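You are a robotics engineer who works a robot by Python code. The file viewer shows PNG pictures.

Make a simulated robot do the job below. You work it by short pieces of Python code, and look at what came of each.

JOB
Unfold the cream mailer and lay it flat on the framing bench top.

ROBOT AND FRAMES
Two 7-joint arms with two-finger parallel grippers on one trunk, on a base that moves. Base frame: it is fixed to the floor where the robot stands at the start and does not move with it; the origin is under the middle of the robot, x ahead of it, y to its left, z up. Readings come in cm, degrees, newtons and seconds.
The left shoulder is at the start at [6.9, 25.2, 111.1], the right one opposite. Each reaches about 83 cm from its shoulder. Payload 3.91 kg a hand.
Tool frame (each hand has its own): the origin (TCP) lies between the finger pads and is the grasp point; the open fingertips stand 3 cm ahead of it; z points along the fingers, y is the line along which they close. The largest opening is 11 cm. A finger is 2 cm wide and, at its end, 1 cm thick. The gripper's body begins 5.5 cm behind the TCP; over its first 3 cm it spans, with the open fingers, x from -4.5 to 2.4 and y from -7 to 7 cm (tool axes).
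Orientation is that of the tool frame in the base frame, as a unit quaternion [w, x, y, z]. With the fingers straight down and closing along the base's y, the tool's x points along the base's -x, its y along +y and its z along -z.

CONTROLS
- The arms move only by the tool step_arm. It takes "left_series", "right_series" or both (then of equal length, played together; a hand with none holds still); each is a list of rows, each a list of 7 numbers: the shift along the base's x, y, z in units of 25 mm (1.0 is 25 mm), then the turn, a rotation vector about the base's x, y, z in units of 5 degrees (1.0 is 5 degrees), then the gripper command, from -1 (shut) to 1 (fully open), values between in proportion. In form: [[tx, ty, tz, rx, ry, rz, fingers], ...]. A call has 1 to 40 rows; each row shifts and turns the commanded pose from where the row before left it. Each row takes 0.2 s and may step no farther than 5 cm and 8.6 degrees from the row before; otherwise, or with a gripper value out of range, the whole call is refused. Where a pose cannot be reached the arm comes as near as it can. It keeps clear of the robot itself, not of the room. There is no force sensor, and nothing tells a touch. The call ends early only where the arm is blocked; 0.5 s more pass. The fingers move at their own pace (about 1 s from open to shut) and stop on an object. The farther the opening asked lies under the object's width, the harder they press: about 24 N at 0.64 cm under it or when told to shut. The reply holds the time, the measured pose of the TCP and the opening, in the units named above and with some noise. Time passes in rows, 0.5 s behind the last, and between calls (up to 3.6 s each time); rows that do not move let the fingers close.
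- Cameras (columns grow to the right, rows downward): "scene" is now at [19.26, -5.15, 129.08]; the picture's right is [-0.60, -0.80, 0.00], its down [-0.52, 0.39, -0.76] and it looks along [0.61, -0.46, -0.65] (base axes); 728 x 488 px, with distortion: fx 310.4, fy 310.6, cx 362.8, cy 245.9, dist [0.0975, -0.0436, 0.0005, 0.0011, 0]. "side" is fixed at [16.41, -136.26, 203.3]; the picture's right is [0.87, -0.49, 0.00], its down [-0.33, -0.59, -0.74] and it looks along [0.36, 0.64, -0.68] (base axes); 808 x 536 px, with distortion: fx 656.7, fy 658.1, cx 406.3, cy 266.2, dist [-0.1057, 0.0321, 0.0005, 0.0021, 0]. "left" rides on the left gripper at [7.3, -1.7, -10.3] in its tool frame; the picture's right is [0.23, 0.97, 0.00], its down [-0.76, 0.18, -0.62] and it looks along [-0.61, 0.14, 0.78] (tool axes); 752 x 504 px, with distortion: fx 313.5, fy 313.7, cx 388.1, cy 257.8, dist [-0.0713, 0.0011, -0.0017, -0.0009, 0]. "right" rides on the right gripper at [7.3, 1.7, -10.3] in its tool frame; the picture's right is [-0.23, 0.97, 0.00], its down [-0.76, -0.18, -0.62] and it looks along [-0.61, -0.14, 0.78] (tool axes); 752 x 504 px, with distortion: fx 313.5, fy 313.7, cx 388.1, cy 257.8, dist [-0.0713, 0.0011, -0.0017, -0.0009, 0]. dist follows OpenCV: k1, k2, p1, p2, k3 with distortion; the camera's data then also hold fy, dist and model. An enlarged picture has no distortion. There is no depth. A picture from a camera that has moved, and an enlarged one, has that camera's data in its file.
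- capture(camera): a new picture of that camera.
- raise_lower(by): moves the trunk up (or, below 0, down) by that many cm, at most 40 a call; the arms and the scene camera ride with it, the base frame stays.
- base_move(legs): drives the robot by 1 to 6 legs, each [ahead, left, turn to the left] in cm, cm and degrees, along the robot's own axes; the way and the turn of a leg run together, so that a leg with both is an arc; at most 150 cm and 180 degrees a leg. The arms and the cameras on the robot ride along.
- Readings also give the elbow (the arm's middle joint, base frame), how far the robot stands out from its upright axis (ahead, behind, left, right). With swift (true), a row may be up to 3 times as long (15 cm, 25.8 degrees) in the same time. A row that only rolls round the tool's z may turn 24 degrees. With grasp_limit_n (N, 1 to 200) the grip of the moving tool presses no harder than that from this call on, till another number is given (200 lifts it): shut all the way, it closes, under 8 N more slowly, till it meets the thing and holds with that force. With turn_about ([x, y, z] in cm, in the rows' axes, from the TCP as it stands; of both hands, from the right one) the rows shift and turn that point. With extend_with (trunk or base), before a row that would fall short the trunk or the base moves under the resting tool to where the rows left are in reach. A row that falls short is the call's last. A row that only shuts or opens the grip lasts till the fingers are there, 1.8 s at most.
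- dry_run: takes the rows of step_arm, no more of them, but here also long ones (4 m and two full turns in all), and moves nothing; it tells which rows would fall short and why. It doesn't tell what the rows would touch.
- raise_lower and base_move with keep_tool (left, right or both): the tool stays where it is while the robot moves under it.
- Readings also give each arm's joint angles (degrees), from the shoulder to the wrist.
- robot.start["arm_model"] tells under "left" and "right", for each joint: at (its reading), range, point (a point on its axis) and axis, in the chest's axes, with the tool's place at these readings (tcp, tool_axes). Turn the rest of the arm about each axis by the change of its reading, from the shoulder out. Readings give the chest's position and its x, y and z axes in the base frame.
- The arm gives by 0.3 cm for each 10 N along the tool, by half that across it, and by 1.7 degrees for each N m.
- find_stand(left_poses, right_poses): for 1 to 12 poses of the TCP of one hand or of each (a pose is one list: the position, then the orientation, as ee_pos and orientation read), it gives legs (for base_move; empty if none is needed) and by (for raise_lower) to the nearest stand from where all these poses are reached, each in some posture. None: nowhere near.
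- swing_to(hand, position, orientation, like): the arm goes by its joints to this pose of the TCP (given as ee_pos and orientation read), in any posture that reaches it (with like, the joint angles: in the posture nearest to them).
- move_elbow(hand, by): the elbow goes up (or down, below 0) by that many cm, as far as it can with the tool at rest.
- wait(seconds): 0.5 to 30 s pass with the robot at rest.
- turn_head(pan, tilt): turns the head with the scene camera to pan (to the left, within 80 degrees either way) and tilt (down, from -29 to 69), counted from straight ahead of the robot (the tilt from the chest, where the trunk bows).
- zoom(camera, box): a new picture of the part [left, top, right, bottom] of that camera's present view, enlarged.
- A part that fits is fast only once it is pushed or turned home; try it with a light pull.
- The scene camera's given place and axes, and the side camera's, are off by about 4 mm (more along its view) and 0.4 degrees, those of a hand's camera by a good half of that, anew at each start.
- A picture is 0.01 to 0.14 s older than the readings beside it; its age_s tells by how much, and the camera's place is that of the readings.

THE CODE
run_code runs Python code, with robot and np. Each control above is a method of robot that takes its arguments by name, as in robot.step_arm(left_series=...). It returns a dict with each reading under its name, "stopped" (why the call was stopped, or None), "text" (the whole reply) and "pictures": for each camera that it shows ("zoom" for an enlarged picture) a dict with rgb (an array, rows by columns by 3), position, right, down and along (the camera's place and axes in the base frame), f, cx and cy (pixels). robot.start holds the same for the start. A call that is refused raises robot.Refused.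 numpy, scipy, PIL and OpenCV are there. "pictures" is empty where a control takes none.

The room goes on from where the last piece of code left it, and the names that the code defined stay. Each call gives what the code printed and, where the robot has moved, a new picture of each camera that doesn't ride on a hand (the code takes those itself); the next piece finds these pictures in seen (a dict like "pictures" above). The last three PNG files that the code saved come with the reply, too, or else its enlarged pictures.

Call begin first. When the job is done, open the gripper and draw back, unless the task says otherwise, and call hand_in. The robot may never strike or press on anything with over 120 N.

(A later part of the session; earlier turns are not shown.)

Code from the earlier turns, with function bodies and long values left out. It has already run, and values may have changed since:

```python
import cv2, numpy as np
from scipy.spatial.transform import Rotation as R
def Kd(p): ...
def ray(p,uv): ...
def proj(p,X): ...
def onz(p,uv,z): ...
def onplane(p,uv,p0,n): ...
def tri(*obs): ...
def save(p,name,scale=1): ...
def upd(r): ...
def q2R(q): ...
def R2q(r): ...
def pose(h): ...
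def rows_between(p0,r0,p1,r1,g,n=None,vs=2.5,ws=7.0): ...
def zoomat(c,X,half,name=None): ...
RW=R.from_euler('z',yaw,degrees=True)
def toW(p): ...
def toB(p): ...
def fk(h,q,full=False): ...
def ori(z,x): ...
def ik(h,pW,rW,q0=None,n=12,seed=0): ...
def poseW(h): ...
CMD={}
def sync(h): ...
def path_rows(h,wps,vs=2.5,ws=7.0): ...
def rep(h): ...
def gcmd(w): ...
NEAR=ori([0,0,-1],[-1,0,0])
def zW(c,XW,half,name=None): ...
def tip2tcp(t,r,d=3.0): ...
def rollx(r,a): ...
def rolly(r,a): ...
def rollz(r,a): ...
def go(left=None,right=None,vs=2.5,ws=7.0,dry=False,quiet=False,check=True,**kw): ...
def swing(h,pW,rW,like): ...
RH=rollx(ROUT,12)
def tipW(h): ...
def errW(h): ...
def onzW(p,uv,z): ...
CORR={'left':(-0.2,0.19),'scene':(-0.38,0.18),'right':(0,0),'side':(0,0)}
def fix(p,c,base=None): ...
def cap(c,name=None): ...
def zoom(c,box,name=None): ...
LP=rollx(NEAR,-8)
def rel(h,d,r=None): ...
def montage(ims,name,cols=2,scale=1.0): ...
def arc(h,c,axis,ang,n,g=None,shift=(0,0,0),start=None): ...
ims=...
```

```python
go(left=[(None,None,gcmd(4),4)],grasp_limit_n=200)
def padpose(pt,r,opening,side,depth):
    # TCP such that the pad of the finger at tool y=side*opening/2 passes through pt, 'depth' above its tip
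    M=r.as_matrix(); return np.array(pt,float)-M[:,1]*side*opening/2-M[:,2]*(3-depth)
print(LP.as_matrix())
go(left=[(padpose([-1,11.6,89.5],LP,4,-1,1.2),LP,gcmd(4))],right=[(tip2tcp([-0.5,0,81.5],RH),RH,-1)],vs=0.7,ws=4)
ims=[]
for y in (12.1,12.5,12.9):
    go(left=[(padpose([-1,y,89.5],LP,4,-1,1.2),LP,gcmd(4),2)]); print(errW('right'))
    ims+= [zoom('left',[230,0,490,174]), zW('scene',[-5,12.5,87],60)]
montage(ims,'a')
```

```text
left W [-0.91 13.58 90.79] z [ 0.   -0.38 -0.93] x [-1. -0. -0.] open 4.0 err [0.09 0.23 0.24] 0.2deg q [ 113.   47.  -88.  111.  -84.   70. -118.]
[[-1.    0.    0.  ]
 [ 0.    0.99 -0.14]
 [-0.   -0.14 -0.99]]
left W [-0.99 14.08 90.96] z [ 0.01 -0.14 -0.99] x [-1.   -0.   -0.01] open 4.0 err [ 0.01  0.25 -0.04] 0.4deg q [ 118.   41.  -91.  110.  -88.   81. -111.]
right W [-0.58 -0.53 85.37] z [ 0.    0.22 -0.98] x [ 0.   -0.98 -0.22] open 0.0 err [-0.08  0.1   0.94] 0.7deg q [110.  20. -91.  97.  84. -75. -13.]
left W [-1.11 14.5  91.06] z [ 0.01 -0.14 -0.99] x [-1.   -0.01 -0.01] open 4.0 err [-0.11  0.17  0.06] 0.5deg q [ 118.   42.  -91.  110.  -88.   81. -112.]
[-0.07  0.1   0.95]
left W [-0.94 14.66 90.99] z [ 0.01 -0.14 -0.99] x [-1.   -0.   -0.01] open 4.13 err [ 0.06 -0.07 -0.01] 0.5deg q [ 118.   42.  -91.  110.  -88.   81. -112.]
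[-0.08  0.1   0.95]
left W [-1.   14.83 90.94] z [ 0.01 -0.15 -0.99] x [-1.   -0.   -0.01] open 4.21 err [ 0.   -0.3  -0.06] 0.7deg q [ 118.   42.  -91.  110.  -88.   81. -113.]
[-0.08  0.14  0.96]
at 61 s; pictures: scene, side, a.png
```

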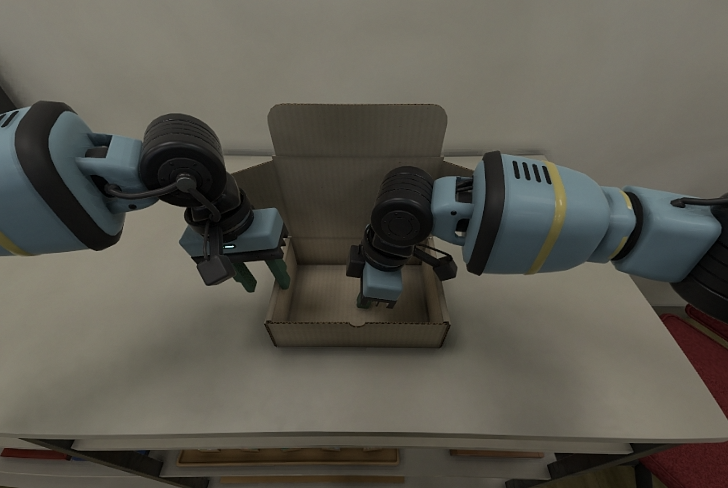

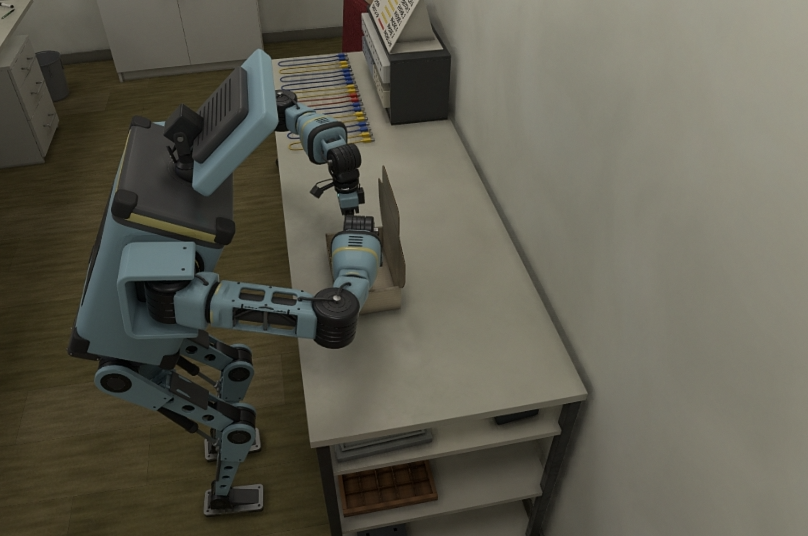

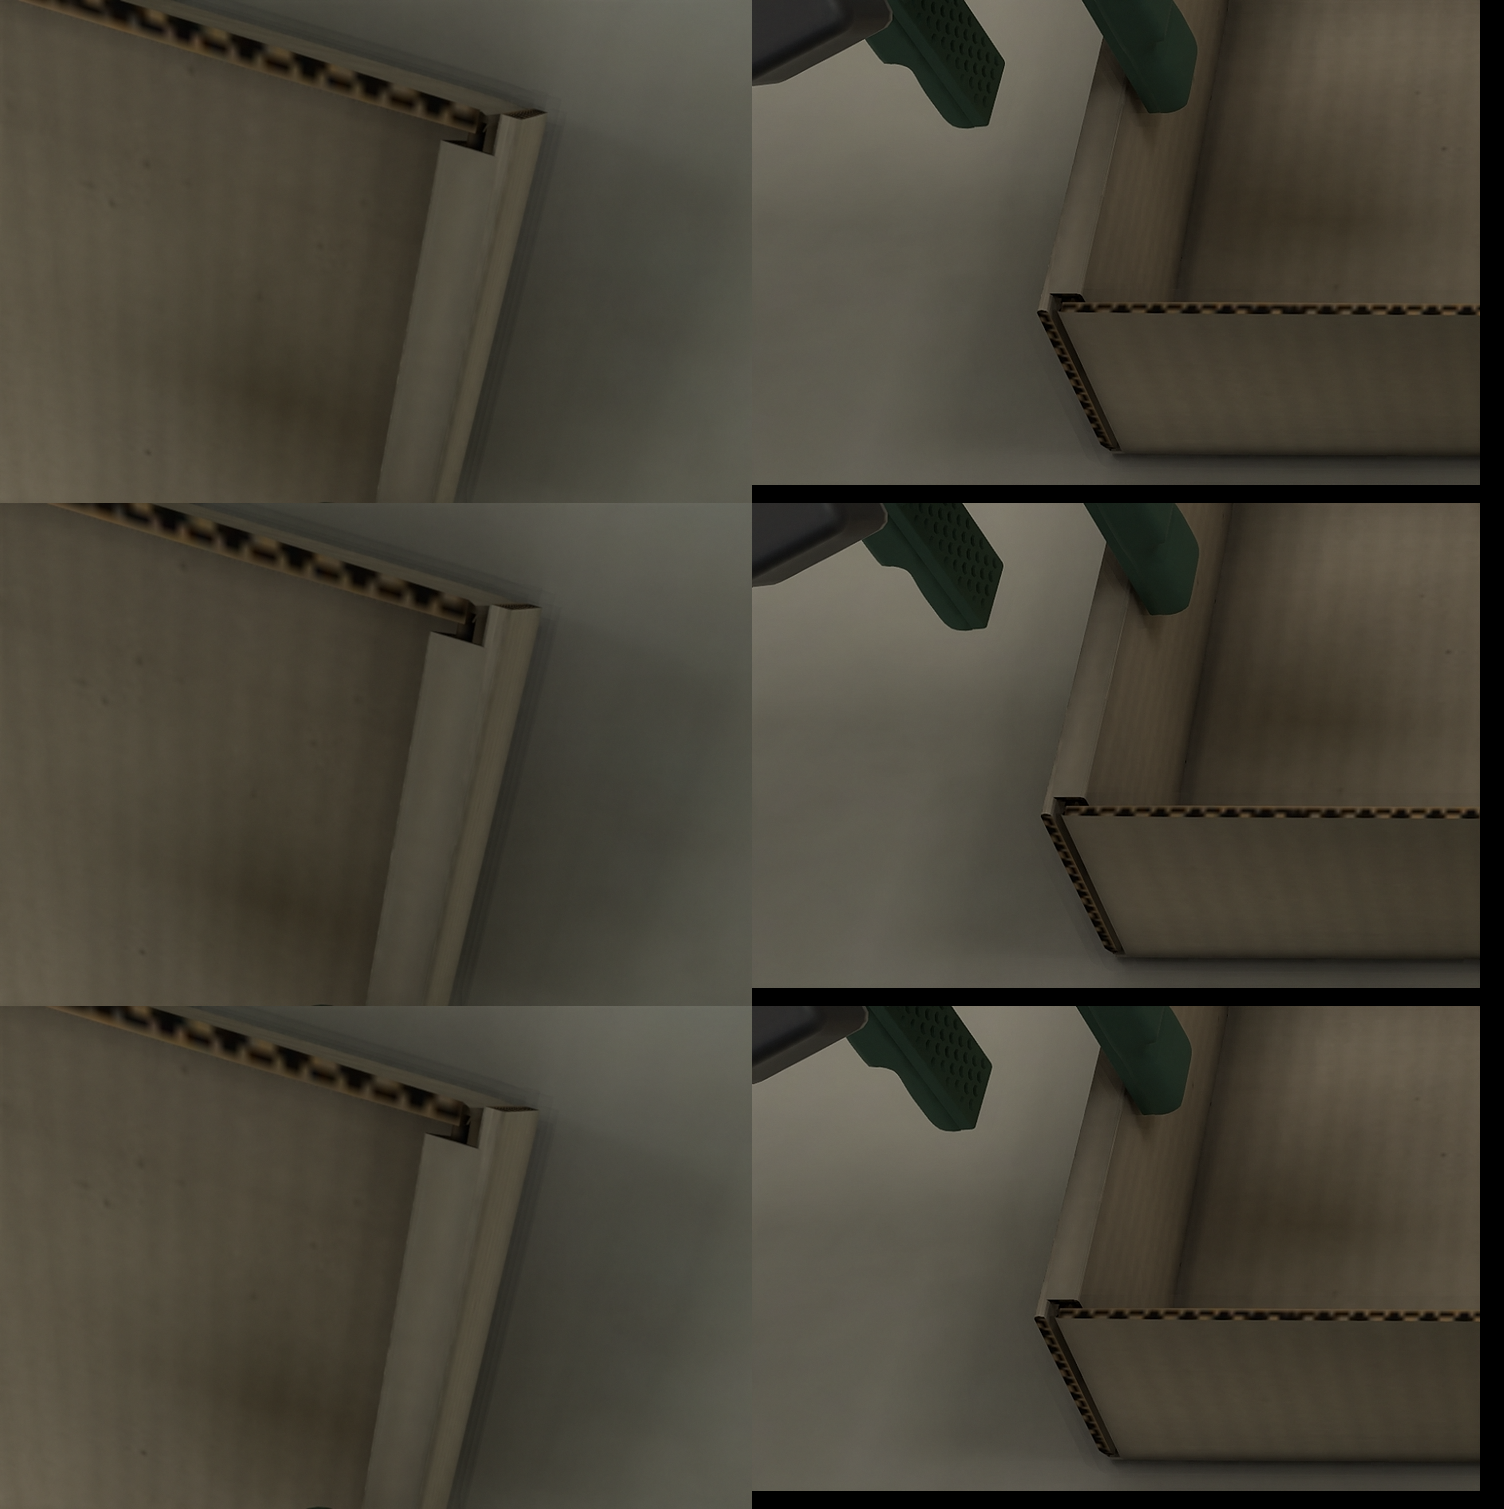

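```python
ims=[]
for y,z in ((13.05,89.9),(13.2,90.3)):
    go(left=[(padpose([-1,y,z],LP,4,-1,1.2),LP,gcmd(4),2)]); print(errW('right'))
    ims+= [zoom('left',[230,0,490,174]), zW('scene',[-5,12.5,87],60)]
montage(ims,'a')
```

```text
left W [-1.   14.94 91.24] z [-0.   -0.15 -0.99] x [-1.  0.  0.] open 4.22 err [ 0.   -0.34 -0.16] 0.5deg q [ 118.   42.  -91.  110.  -88.   81. -113.]
[-0.14  0.02  0.97]
left W [-0.97 15.17 91.66] z [-0.01 -0.15 -0.99] x [-1.   -0.    0.01] open 4.21 err [ 0.03 -0.26 -0.14] 0.5deg q [ 118.   42.  -91.  110.  -87.   82. -113.]
[-0.15  0.08  0.97]
at 62 s; pictures: scene, side, a.png
```

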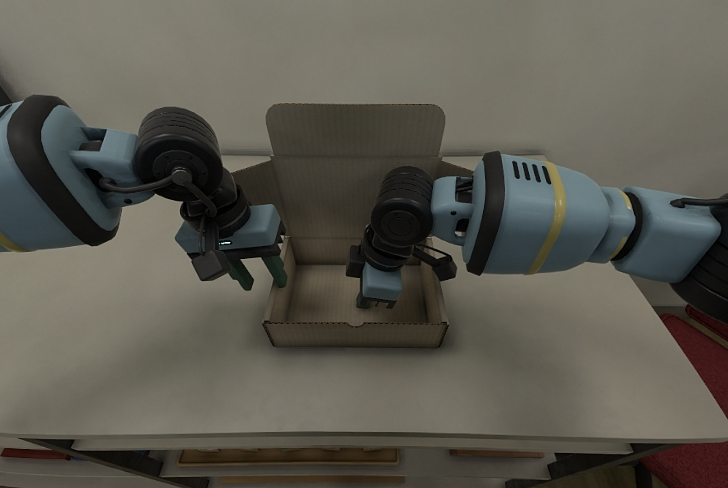

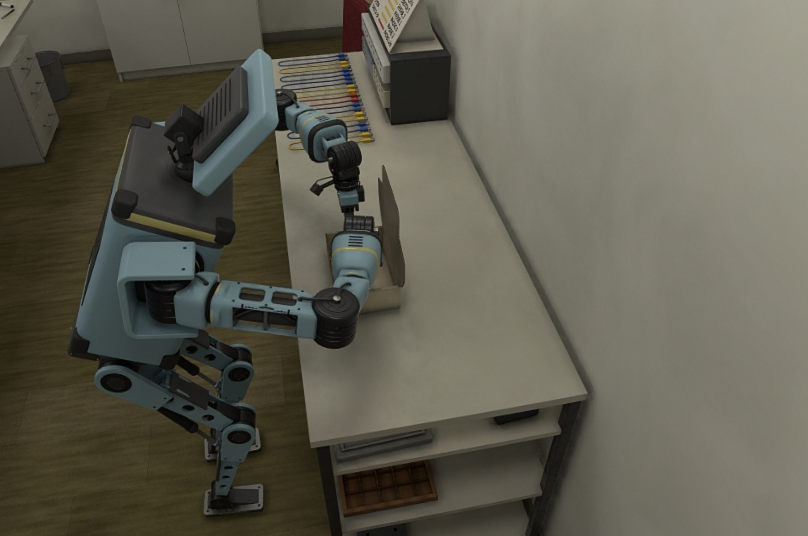

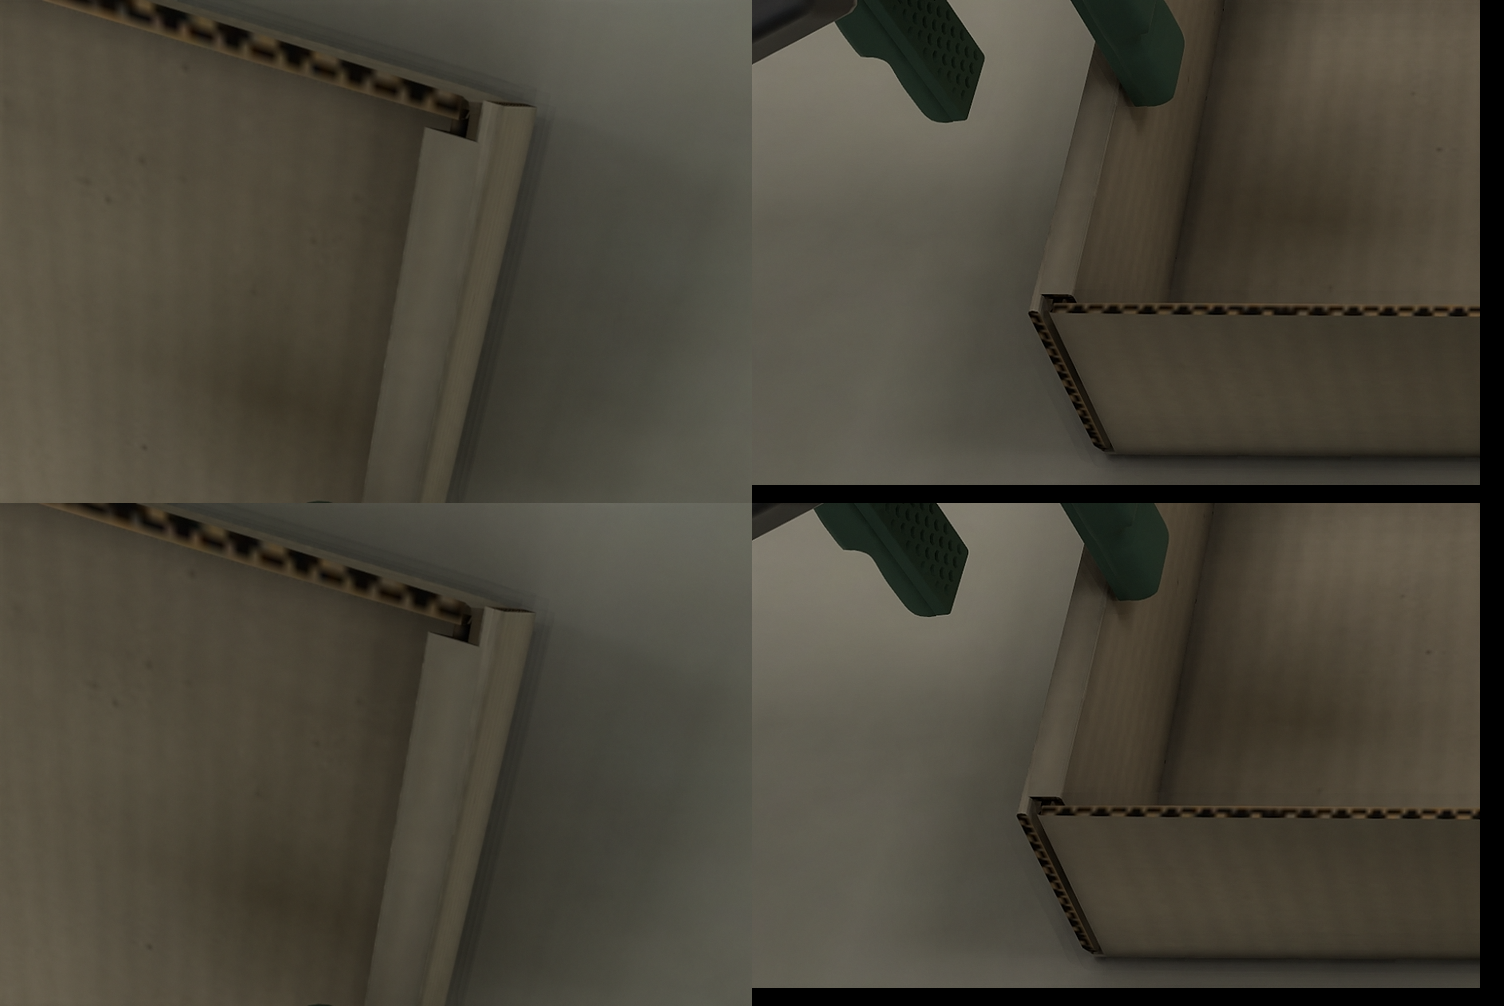

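```python
for k in range(2):
    upd(robot.wait(seconds=2)); rep('left'); rep('right')
go(left=[(padpose([-1,11.8,90.3],LP,4,-1,1.2),LP,gcmd(4),3)]); rep('right')
z=zW('scene',[-5,12.5,87],60,'a')
```

```text
left W [-0.96 15.19 91.66] z [-0.01 -0.15 -0.99] x [-1.   -0.    0.01] open 4.21 err [ 0.04 -0.24 -0.14] 0.5deg q [ 118.   43.  -91.  110.  -87.   82. -113.]
right W [-0.64 -0.55 85.4 ] z [ 0.    0.22 -0.97] x [ 0.   -0.97 -0.22] open 0.0 err [-0.14  0.08  0.97] 1.0deg q [110.  20. -91.  97.  84. -74. -13.]
left W [-0.96 15.19 91.66] z [-0.01 -0.15 -0.99] x [-1.   -0.    0.01] open 4.21 err [ 0.04 -0.24 -0.14] 0.5deg q [ 118.   43.  -91.  110.  -87.   82. -113.]
right W [-0.64 -0.55 85.4 ] z [ 0.    0.22 -0.97] x [ 0.   -0.97 -0.22] open 0.0 err [-0.14  0.08  0.97] 1.0deg q [110.  20. -91.  97.  84. -74. -13.]
left W [-1.04 14.13 91.84] z [-0.   -0.14 -0.99] x [-1. -0.  0.] open 4.0 err [-0.04  0.1   0.04] 0.2deg q [ 119.   41.  -90.  109.  -87.   82. -112.]
right W [-0.6  -0.5  85.44] z [ 0.    0.22 -0.97] x [ 0.01 -0.97 -0.22] open 0.0 err [-0.1   0.12  1.01] 1.0deg q [110.  20. -91.  97.  84. -74. -13.]
at 67 s; pictures: scene, side, a.png
```

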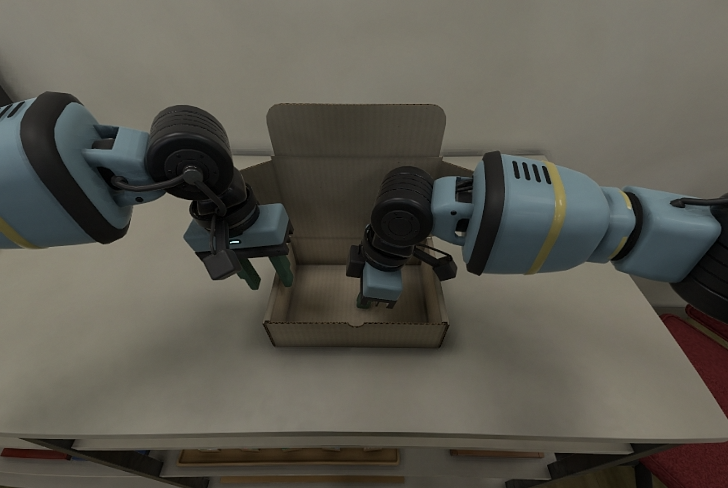

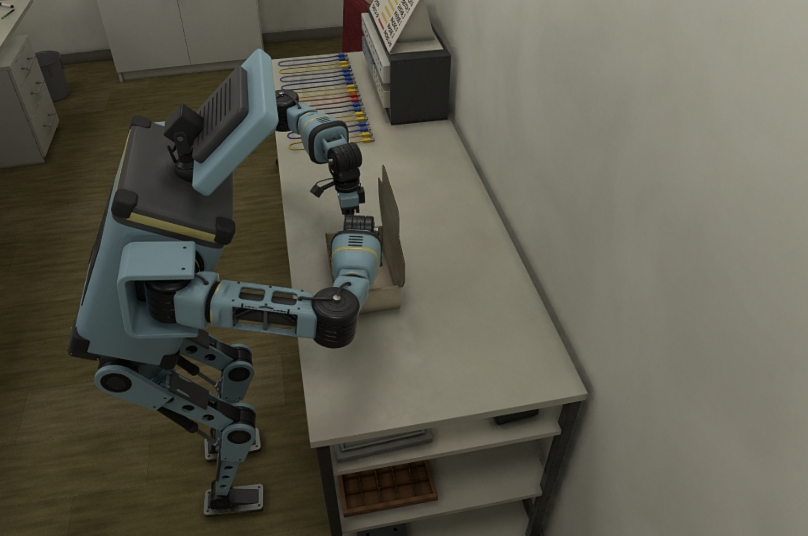

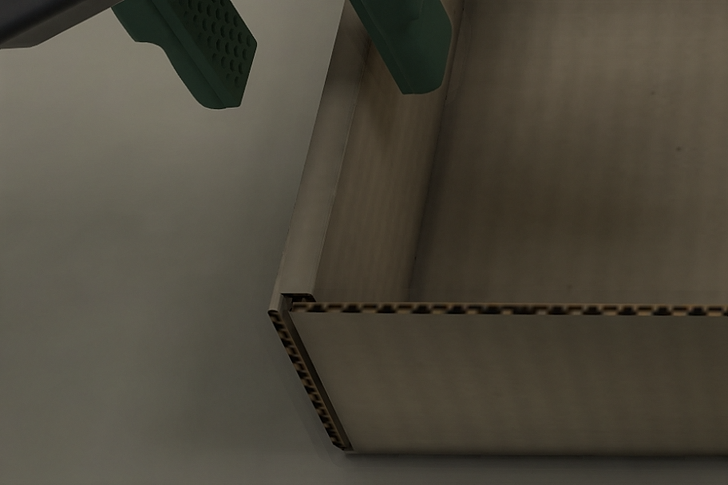

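```python
LP=rollx(NEAR,10)
go(left=[(tip2tcp([-1,13.25,88.3],LP),LP,gcmd(4))],right=[(tip2tcp([-0.5,0,81.8],RH),RH,-1)],vs=0.7,ws=4)
pl=cap('left','l')
go(left=[(None,None,-1,5)])
ims=[zoom('left',[270,0,530,174]), zW('scene',[-5,12.5,87],60)]
for k in range(2):
    go(left=arc('left',[-1,13.2,89.0],[1,0,0],-8,4,shift=(0,0,0.2))); print(errW('right'))
    ims+= [zoom('left',[270,0,530,174]), zW('scene',[-5,12.5,87],60)]
montage(ims,'a')
```

```text
left W [-0.89 12.81 91.28] z [-0.    0.18 -0.98] x [-1. -0.  0.] open 4.0 err [0.11 0.08 0.03] 0.3deg q [ 124.   29.  -98.  105.  -90.   93. -105.]
right W [-0.55 -0.56 85.48] z [ 0.    0.22 -0.98] x [ 0.   -0.98 -0.22] open 0.0 err [-0.05  0.06  0.75] 0.7deg q [110.  20. -92.  97.  84. -74. -13.]
left W [-1.   12.58 91.34] z [ 0.    0.17 -0.99] x [-1. -0. -0.] open 1.03 err [-0.   -0.15  0.09] 0.5deg q [ 124.   29.  -98.  105.  -90.   93. -105.]
left W [-0.94 13.15 91.33] z [ 0.    0.03 -1.  ] x [-1.  0. -0.] open 0.87 err [ 0.06  0.1  -0.17] 0.3deg q [ 122.   34.  -95.  107.  -89.   88. -107.]
[-0.04  0.08  0.74]
left W [-0.9  13.33 91.4 ] z [ 0.  -0.1 -1. ] x [-1.  0. -0.] open 0.9 err [ 0.1  -0.06 -0.29] 0.5deg q [ 120.   38.  -93.  109.  -88.   83. -110.]
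[-0.04  0.08  0.74]
at 72 s; pictures: scene, side, l.png, a.png
```

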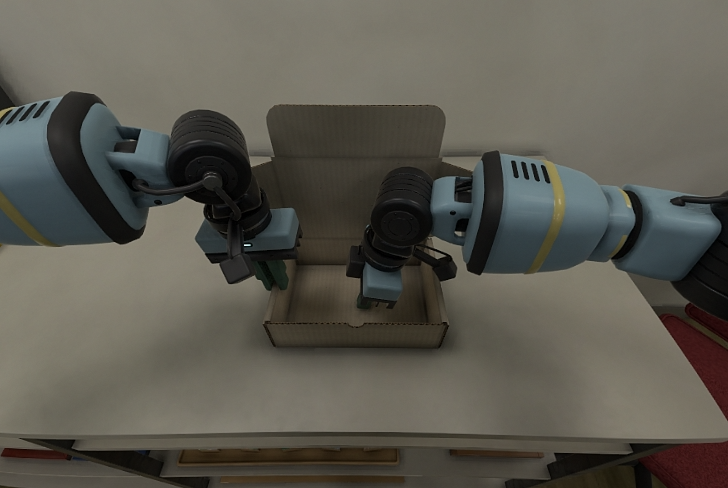

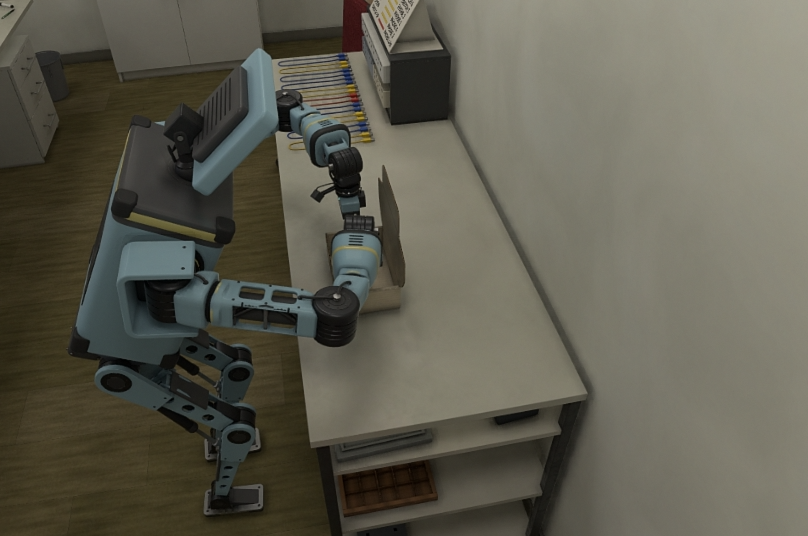

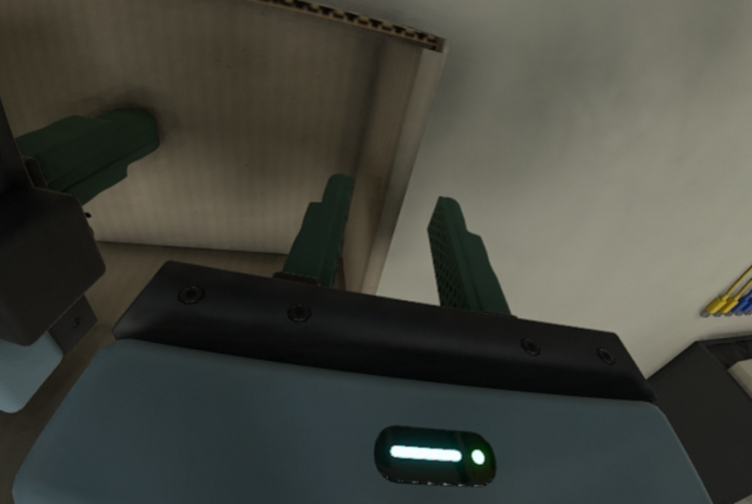

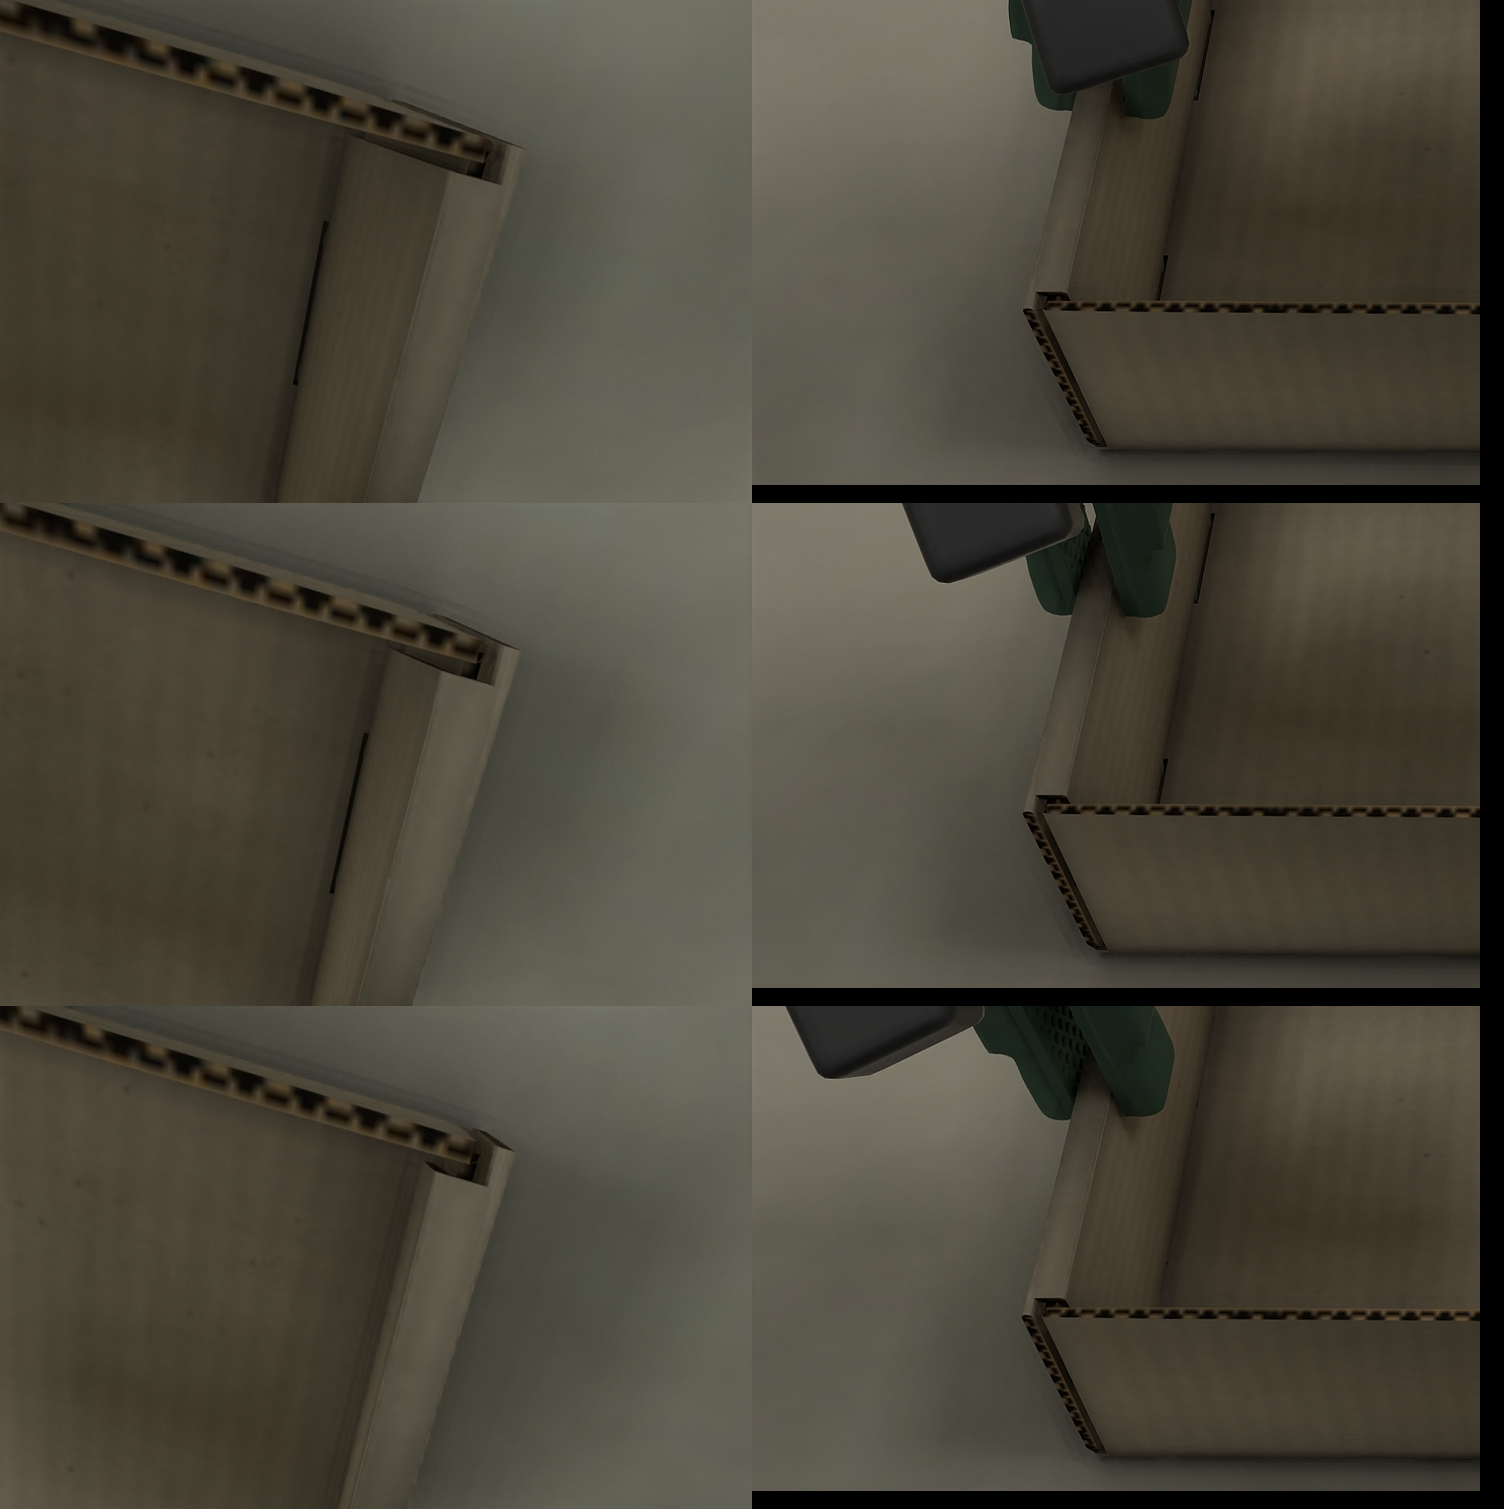

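```python
go(right=[(tip2tcp([-0.5,0,81.3],RH),RH,-1)])
ims=[]
for k in range(3):
    go(left=[rel('left',[0,0.03,0.3])+(-1,2)]); print(errW('right'))
    ims+= [zoom('left',[270,0,530,174]), zW('scene',[-5,12.5,87],60)]
montage(ims,'a')
```

```text
right W [-0.55 -0.55 85.46] z [ 0.    0.22 -0.98] x [ 0.   -0.98 -0.22] open 0.0 err [-0.05  0.07  1.23] 0.8deg q [110.  20. -92.  97.  84. -74. -13.]
left W [-0.9  13.33 91.4 ] z [ 0.  -0.1 -1. ] x [-1.  0. -0.] open 0.9 err [ 0.1  -0.09 -0.59] 0.4deg q [ 120.   38.  -92.  109.  -88.   83. -110.]
[-0.04  0.08  1.23]
left W [-0.94 13.41 91.72] z [ 0.  -0.1 -1. ] x [-1. -0. -0.] open 0.91 err [ 0.06 -0.04 -0.57] 0.4deg q [ 120.   38.  -92.  109.  -88.   83. -110.]
[-0.11  0.11  1.18]
left W [-1.04 13.32 91.83] z [ 0.  -0.1 -1. ] x [-1. -0. -0.] open 0.91 err [-0.04 -0.17 -0.76] 0.4deg q [ 120.   38.  -92.  109.  -88.   83. -110.]
[-0.22  0.27  1.32]
at 75 s; pictures: scene, side, a.png
```

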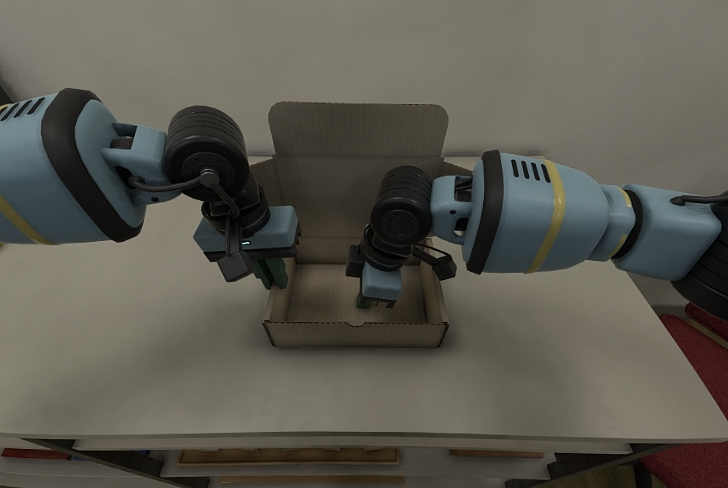

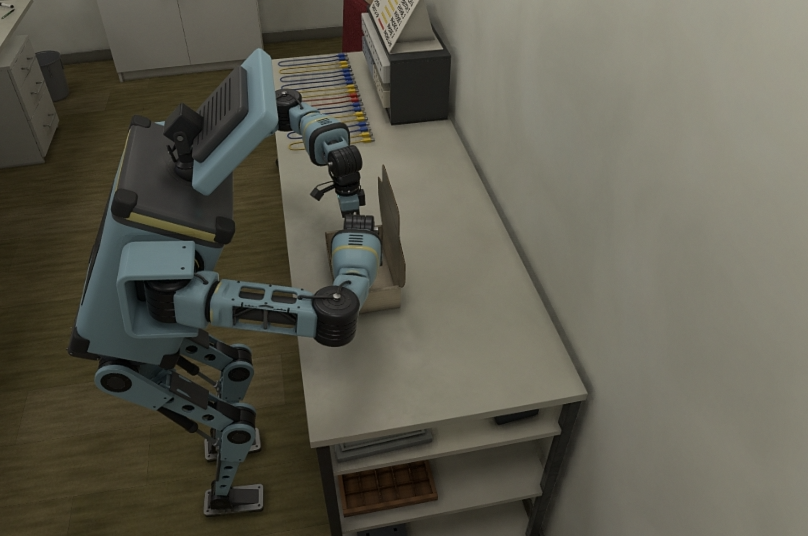

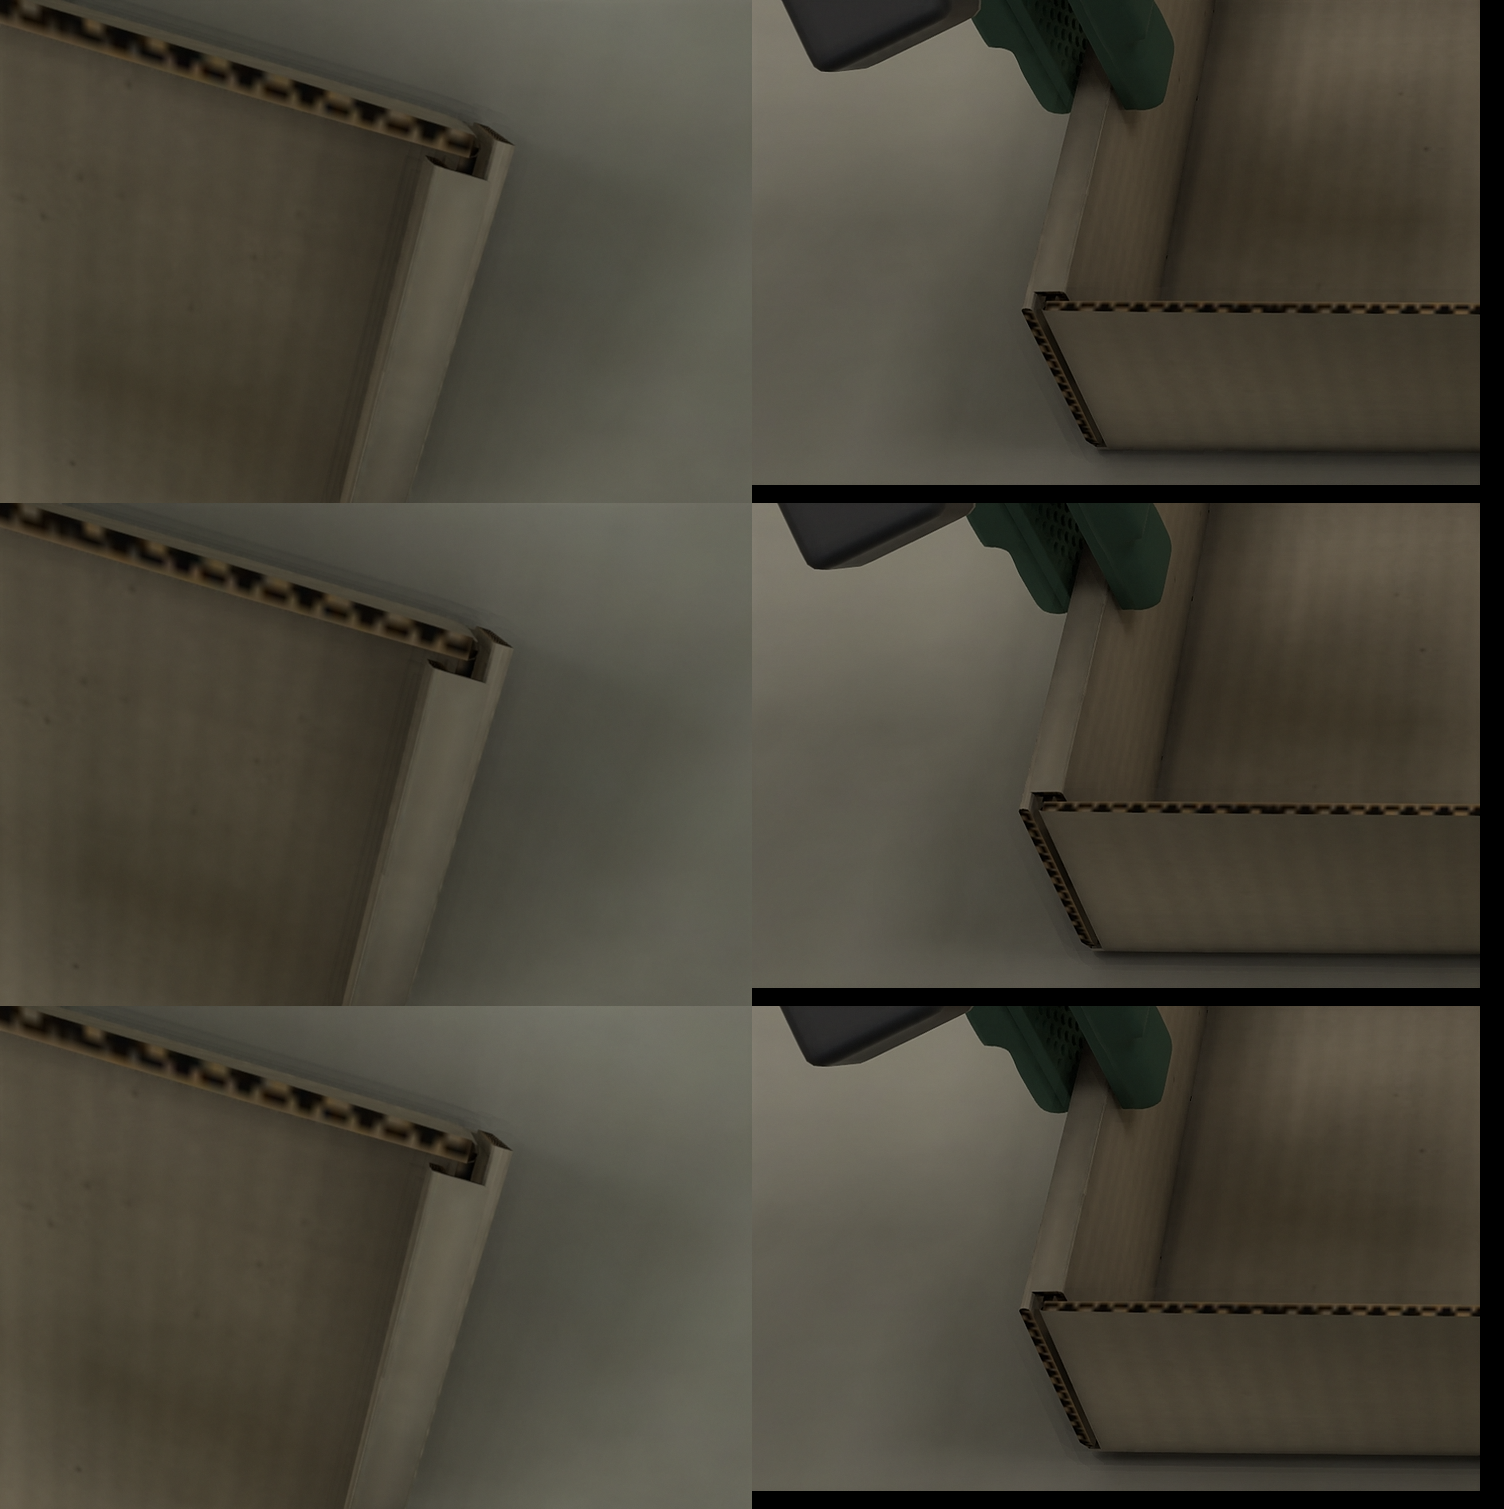

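```python
ims=[]
for k in range(3):
    go(left=arc('left',[-1,13.2,89.6],[1,0,0],-5,3,shift=(0,0,-0.1))); print(errW('right'))
    ims+= [zoom('left',[270,0,530,174]), zW('scene',[-5,12.5,87],60)]
montage(ims,'a')
```

```text
left W [-0.96 13.59 91.8 ] z [ 0.   -0.18 -0.98] x [-1. -0. -0.] open 1.03 err [ 0.04 -0.16 -0.66] 0.5deg q [ 118.   41.  -90.  110.  -87.   79. -112.]
[-0.2   0.32  1.31]
left W [-0.92 13.93 91.66] z [ 0.   -0.26 -0.96] x [-1. -0. -0.] open 1.05 err [ 0.08 -0.06 -0.64] 0.7deg q [ 116.   44.  -89.  110.  -86.   76. -114.]
[-0.02  0.32  1.18]
left W [-1.1  14.1  91.61] z [ 0.   -0.35 -0.94] x [-1. -0.  0.] open 1.14 err [-0.1  -0.13 -0.51] 0.7deg q [ 114.   47.  -87.  111.  -84.   72. -117.]
[-0.03  0.33  1.14]
at 77 s; pictures: scene, side, a.png
```

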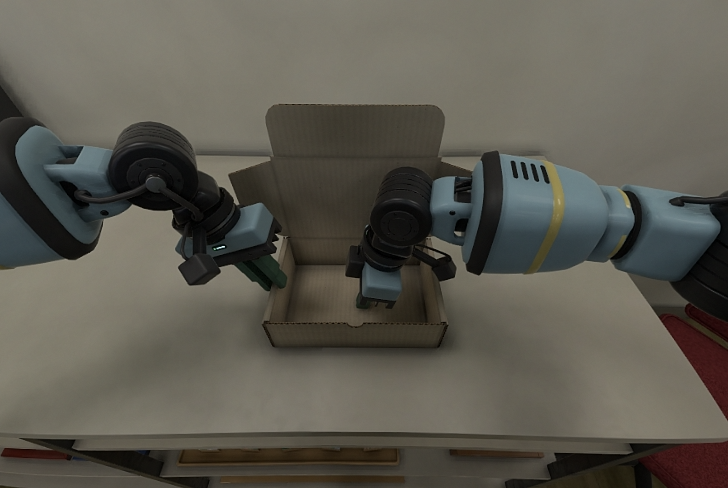

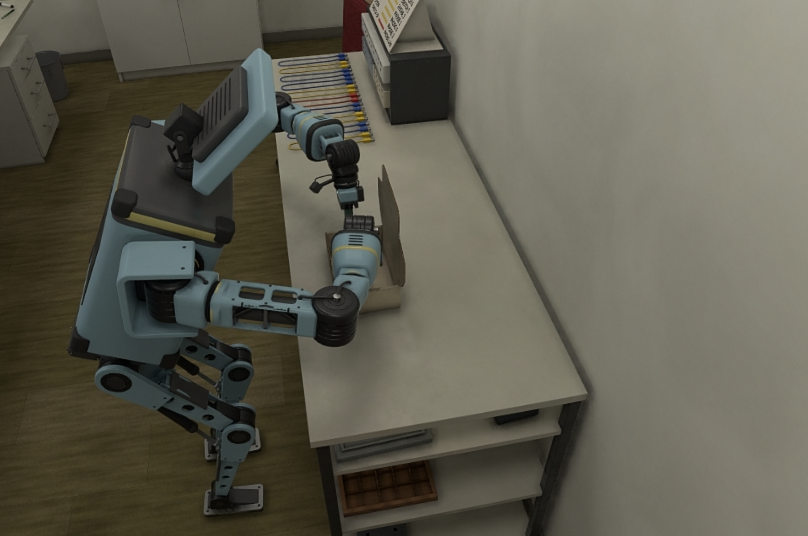

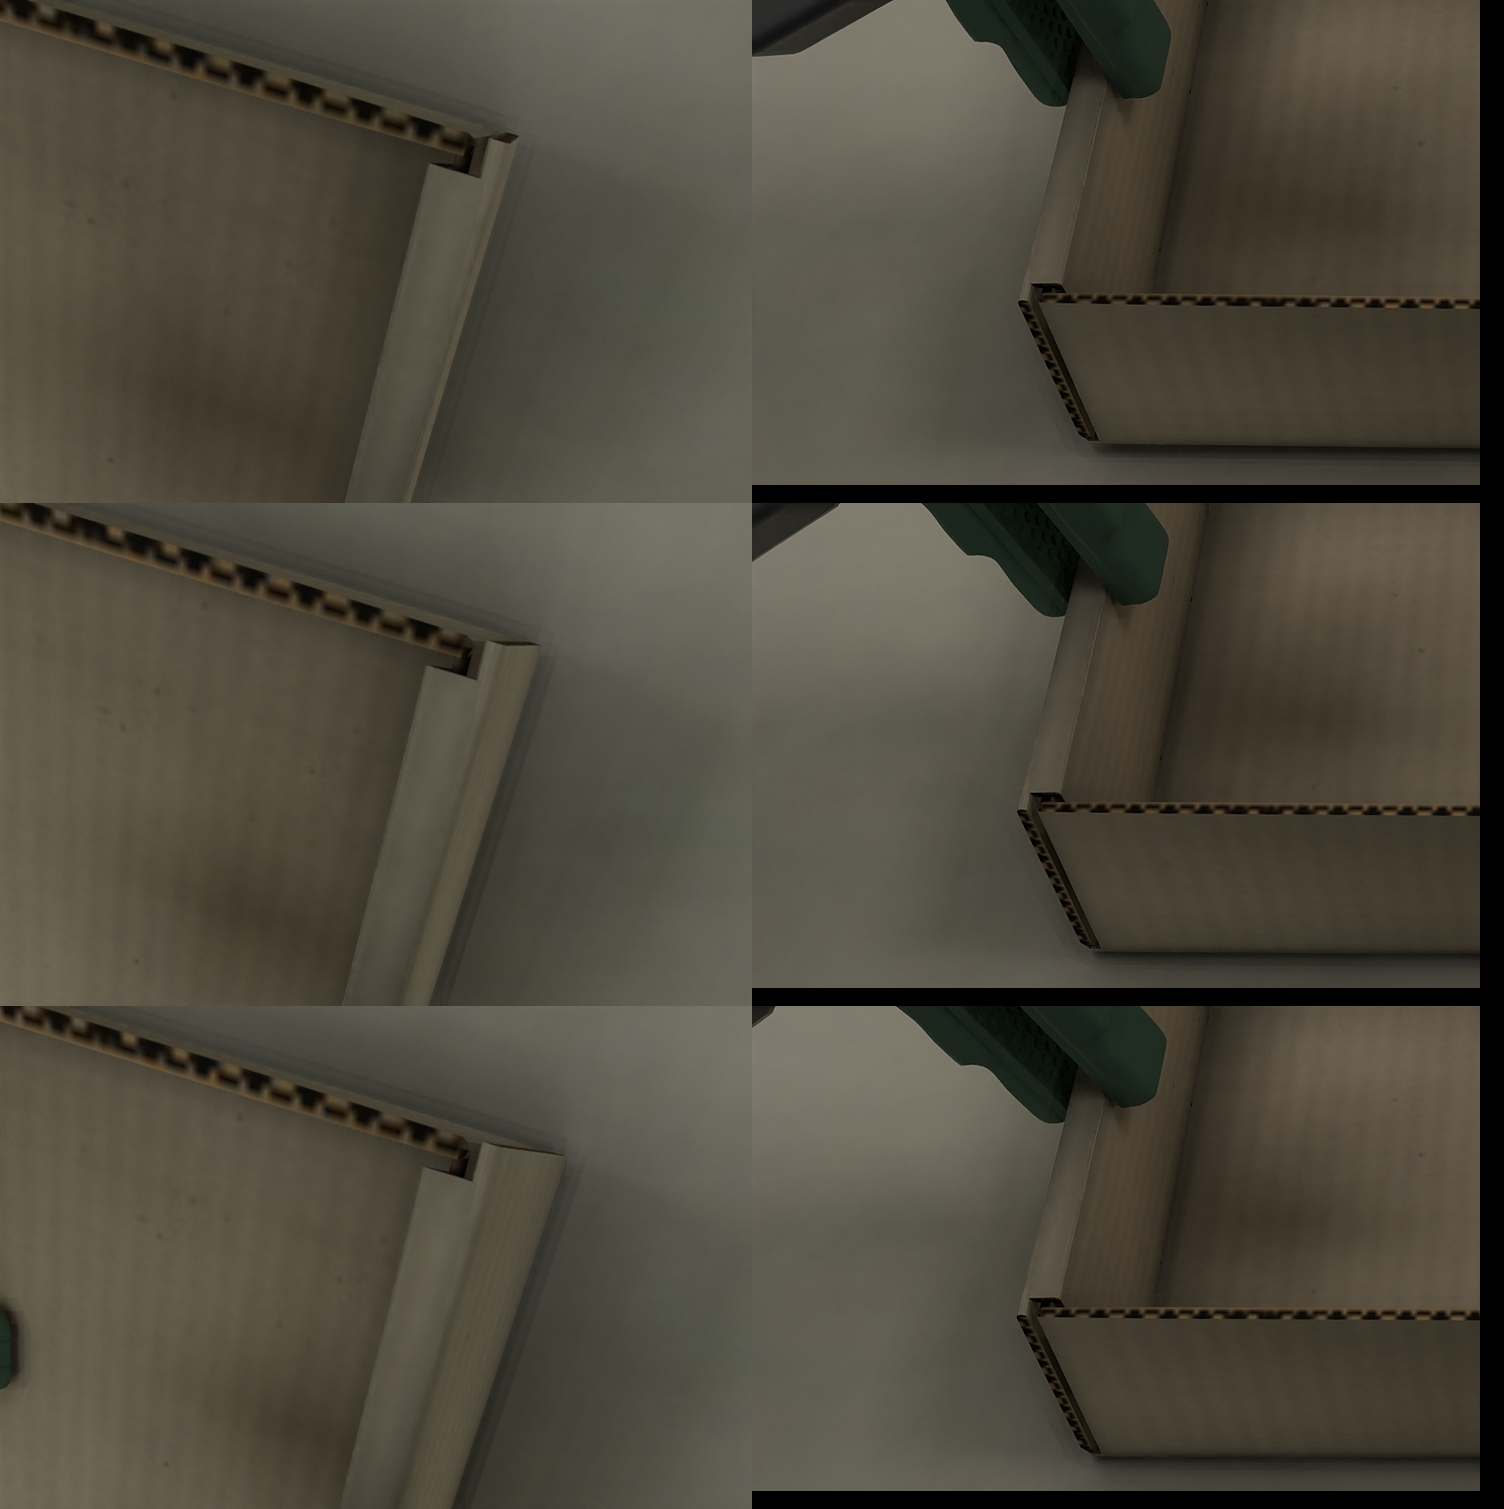

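```python
go(left=[rel('left',[0,0,-0.5])+(-1,2),(None,None,gcmd(3.5),3)])
go(left=[([-1,14.5,97],NEAR,gcmd(3.5))],right=[(tip2tcp([-0.5,0,83.2],RH),RH,-1,3),(tip2tcp([-0.5,-3,83.2],RH),RH,-1,3),(tip2tcp([-0.5,-3,81.6],RH),RH,-1,4)],vs=1.2)
go(left=[([-5,9.5,96],NEAR,-1,5),(tip2tcp([-5.8,9.5,88],NEAR),NEAR,-1,5)],vs=1.2)
ims=[zW('scene',[-6,11,87],60)]
for x in (-6.8,-7.4,-8.0):
    go(left=[(tip2tcp([x,9.5,88],NEAR),NEAR,-1,2)]); print(errW('right'))
    ims+=[zW('scene',[-6,11,87],60)]
montage(ims,'a')
pl=cap('left','l')
```

```text
left W [-1.02 14.18 91.79] z [ 0.01 -0.36 -0.93] x [-1.   -0.01 -0.  ] open 3.55 err [-0.02 -0.04  0.17] 0.4deg q [ 114.   47.  -87.  111.  -84.   72. -118.]
left W [-0.92 14.46 97.07] z [ 0. -0. -1.] x [-1. -0. -0.] open 3.55 err [ 0.08 -0.04  0.07] 0.3deg q [ 125.   37.  -90.  108.  -84.   92. -109.]
right W [-0.56 -3.58 85.4 ] z [ 0.    0.22 -0.98] x [ 0.01 -0.98 -0.22] open 0.0 err [-0.06  0.05  0.87] 0.7deg q [110.  24. -91. 100.  84. -75. -14.]
left W [-5.78  9.55 91.13] z [ 0. -0. -1.] x [-1. -0. -0.] open 0.01 err [0.02 0.05 0.13] 0.3deg q [120.  32. -94. 116. -90.  87. -96.]
left W [-6.76  9.59 91.05] z [ 0. -0. -1.] x [-1. -0. -0.] open 0.01 err [0.04 0.09 0.05] 0.3deg q [120.  32. -94. 117. -91.  87. -95.]
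[-0.05  0.06  0.86]
left W [-7.25  9.56 91.12] z [ 0.01 -0.   -1.  ] x [-1.   -0.   -0.01] open 0.01 err [0.15 0.06 0.12] 0.4deg q [120.  32. -94. 118. -91.  87. -94.]
[-0.05  0.06  0.86]
left W [-7.75  9.5  91.15] z [ 0.01 -0.   -1.  ] x [-1.   -0.01 -0.01] open 0.01 err [ 0.25 -0.    0.15] 0.6deg q [120.  32. -93. 120. -91.  87. -93.]
[-0.13  0.04  0.92]
at 86 s; pictures: scene, side, a.png, l.png
```

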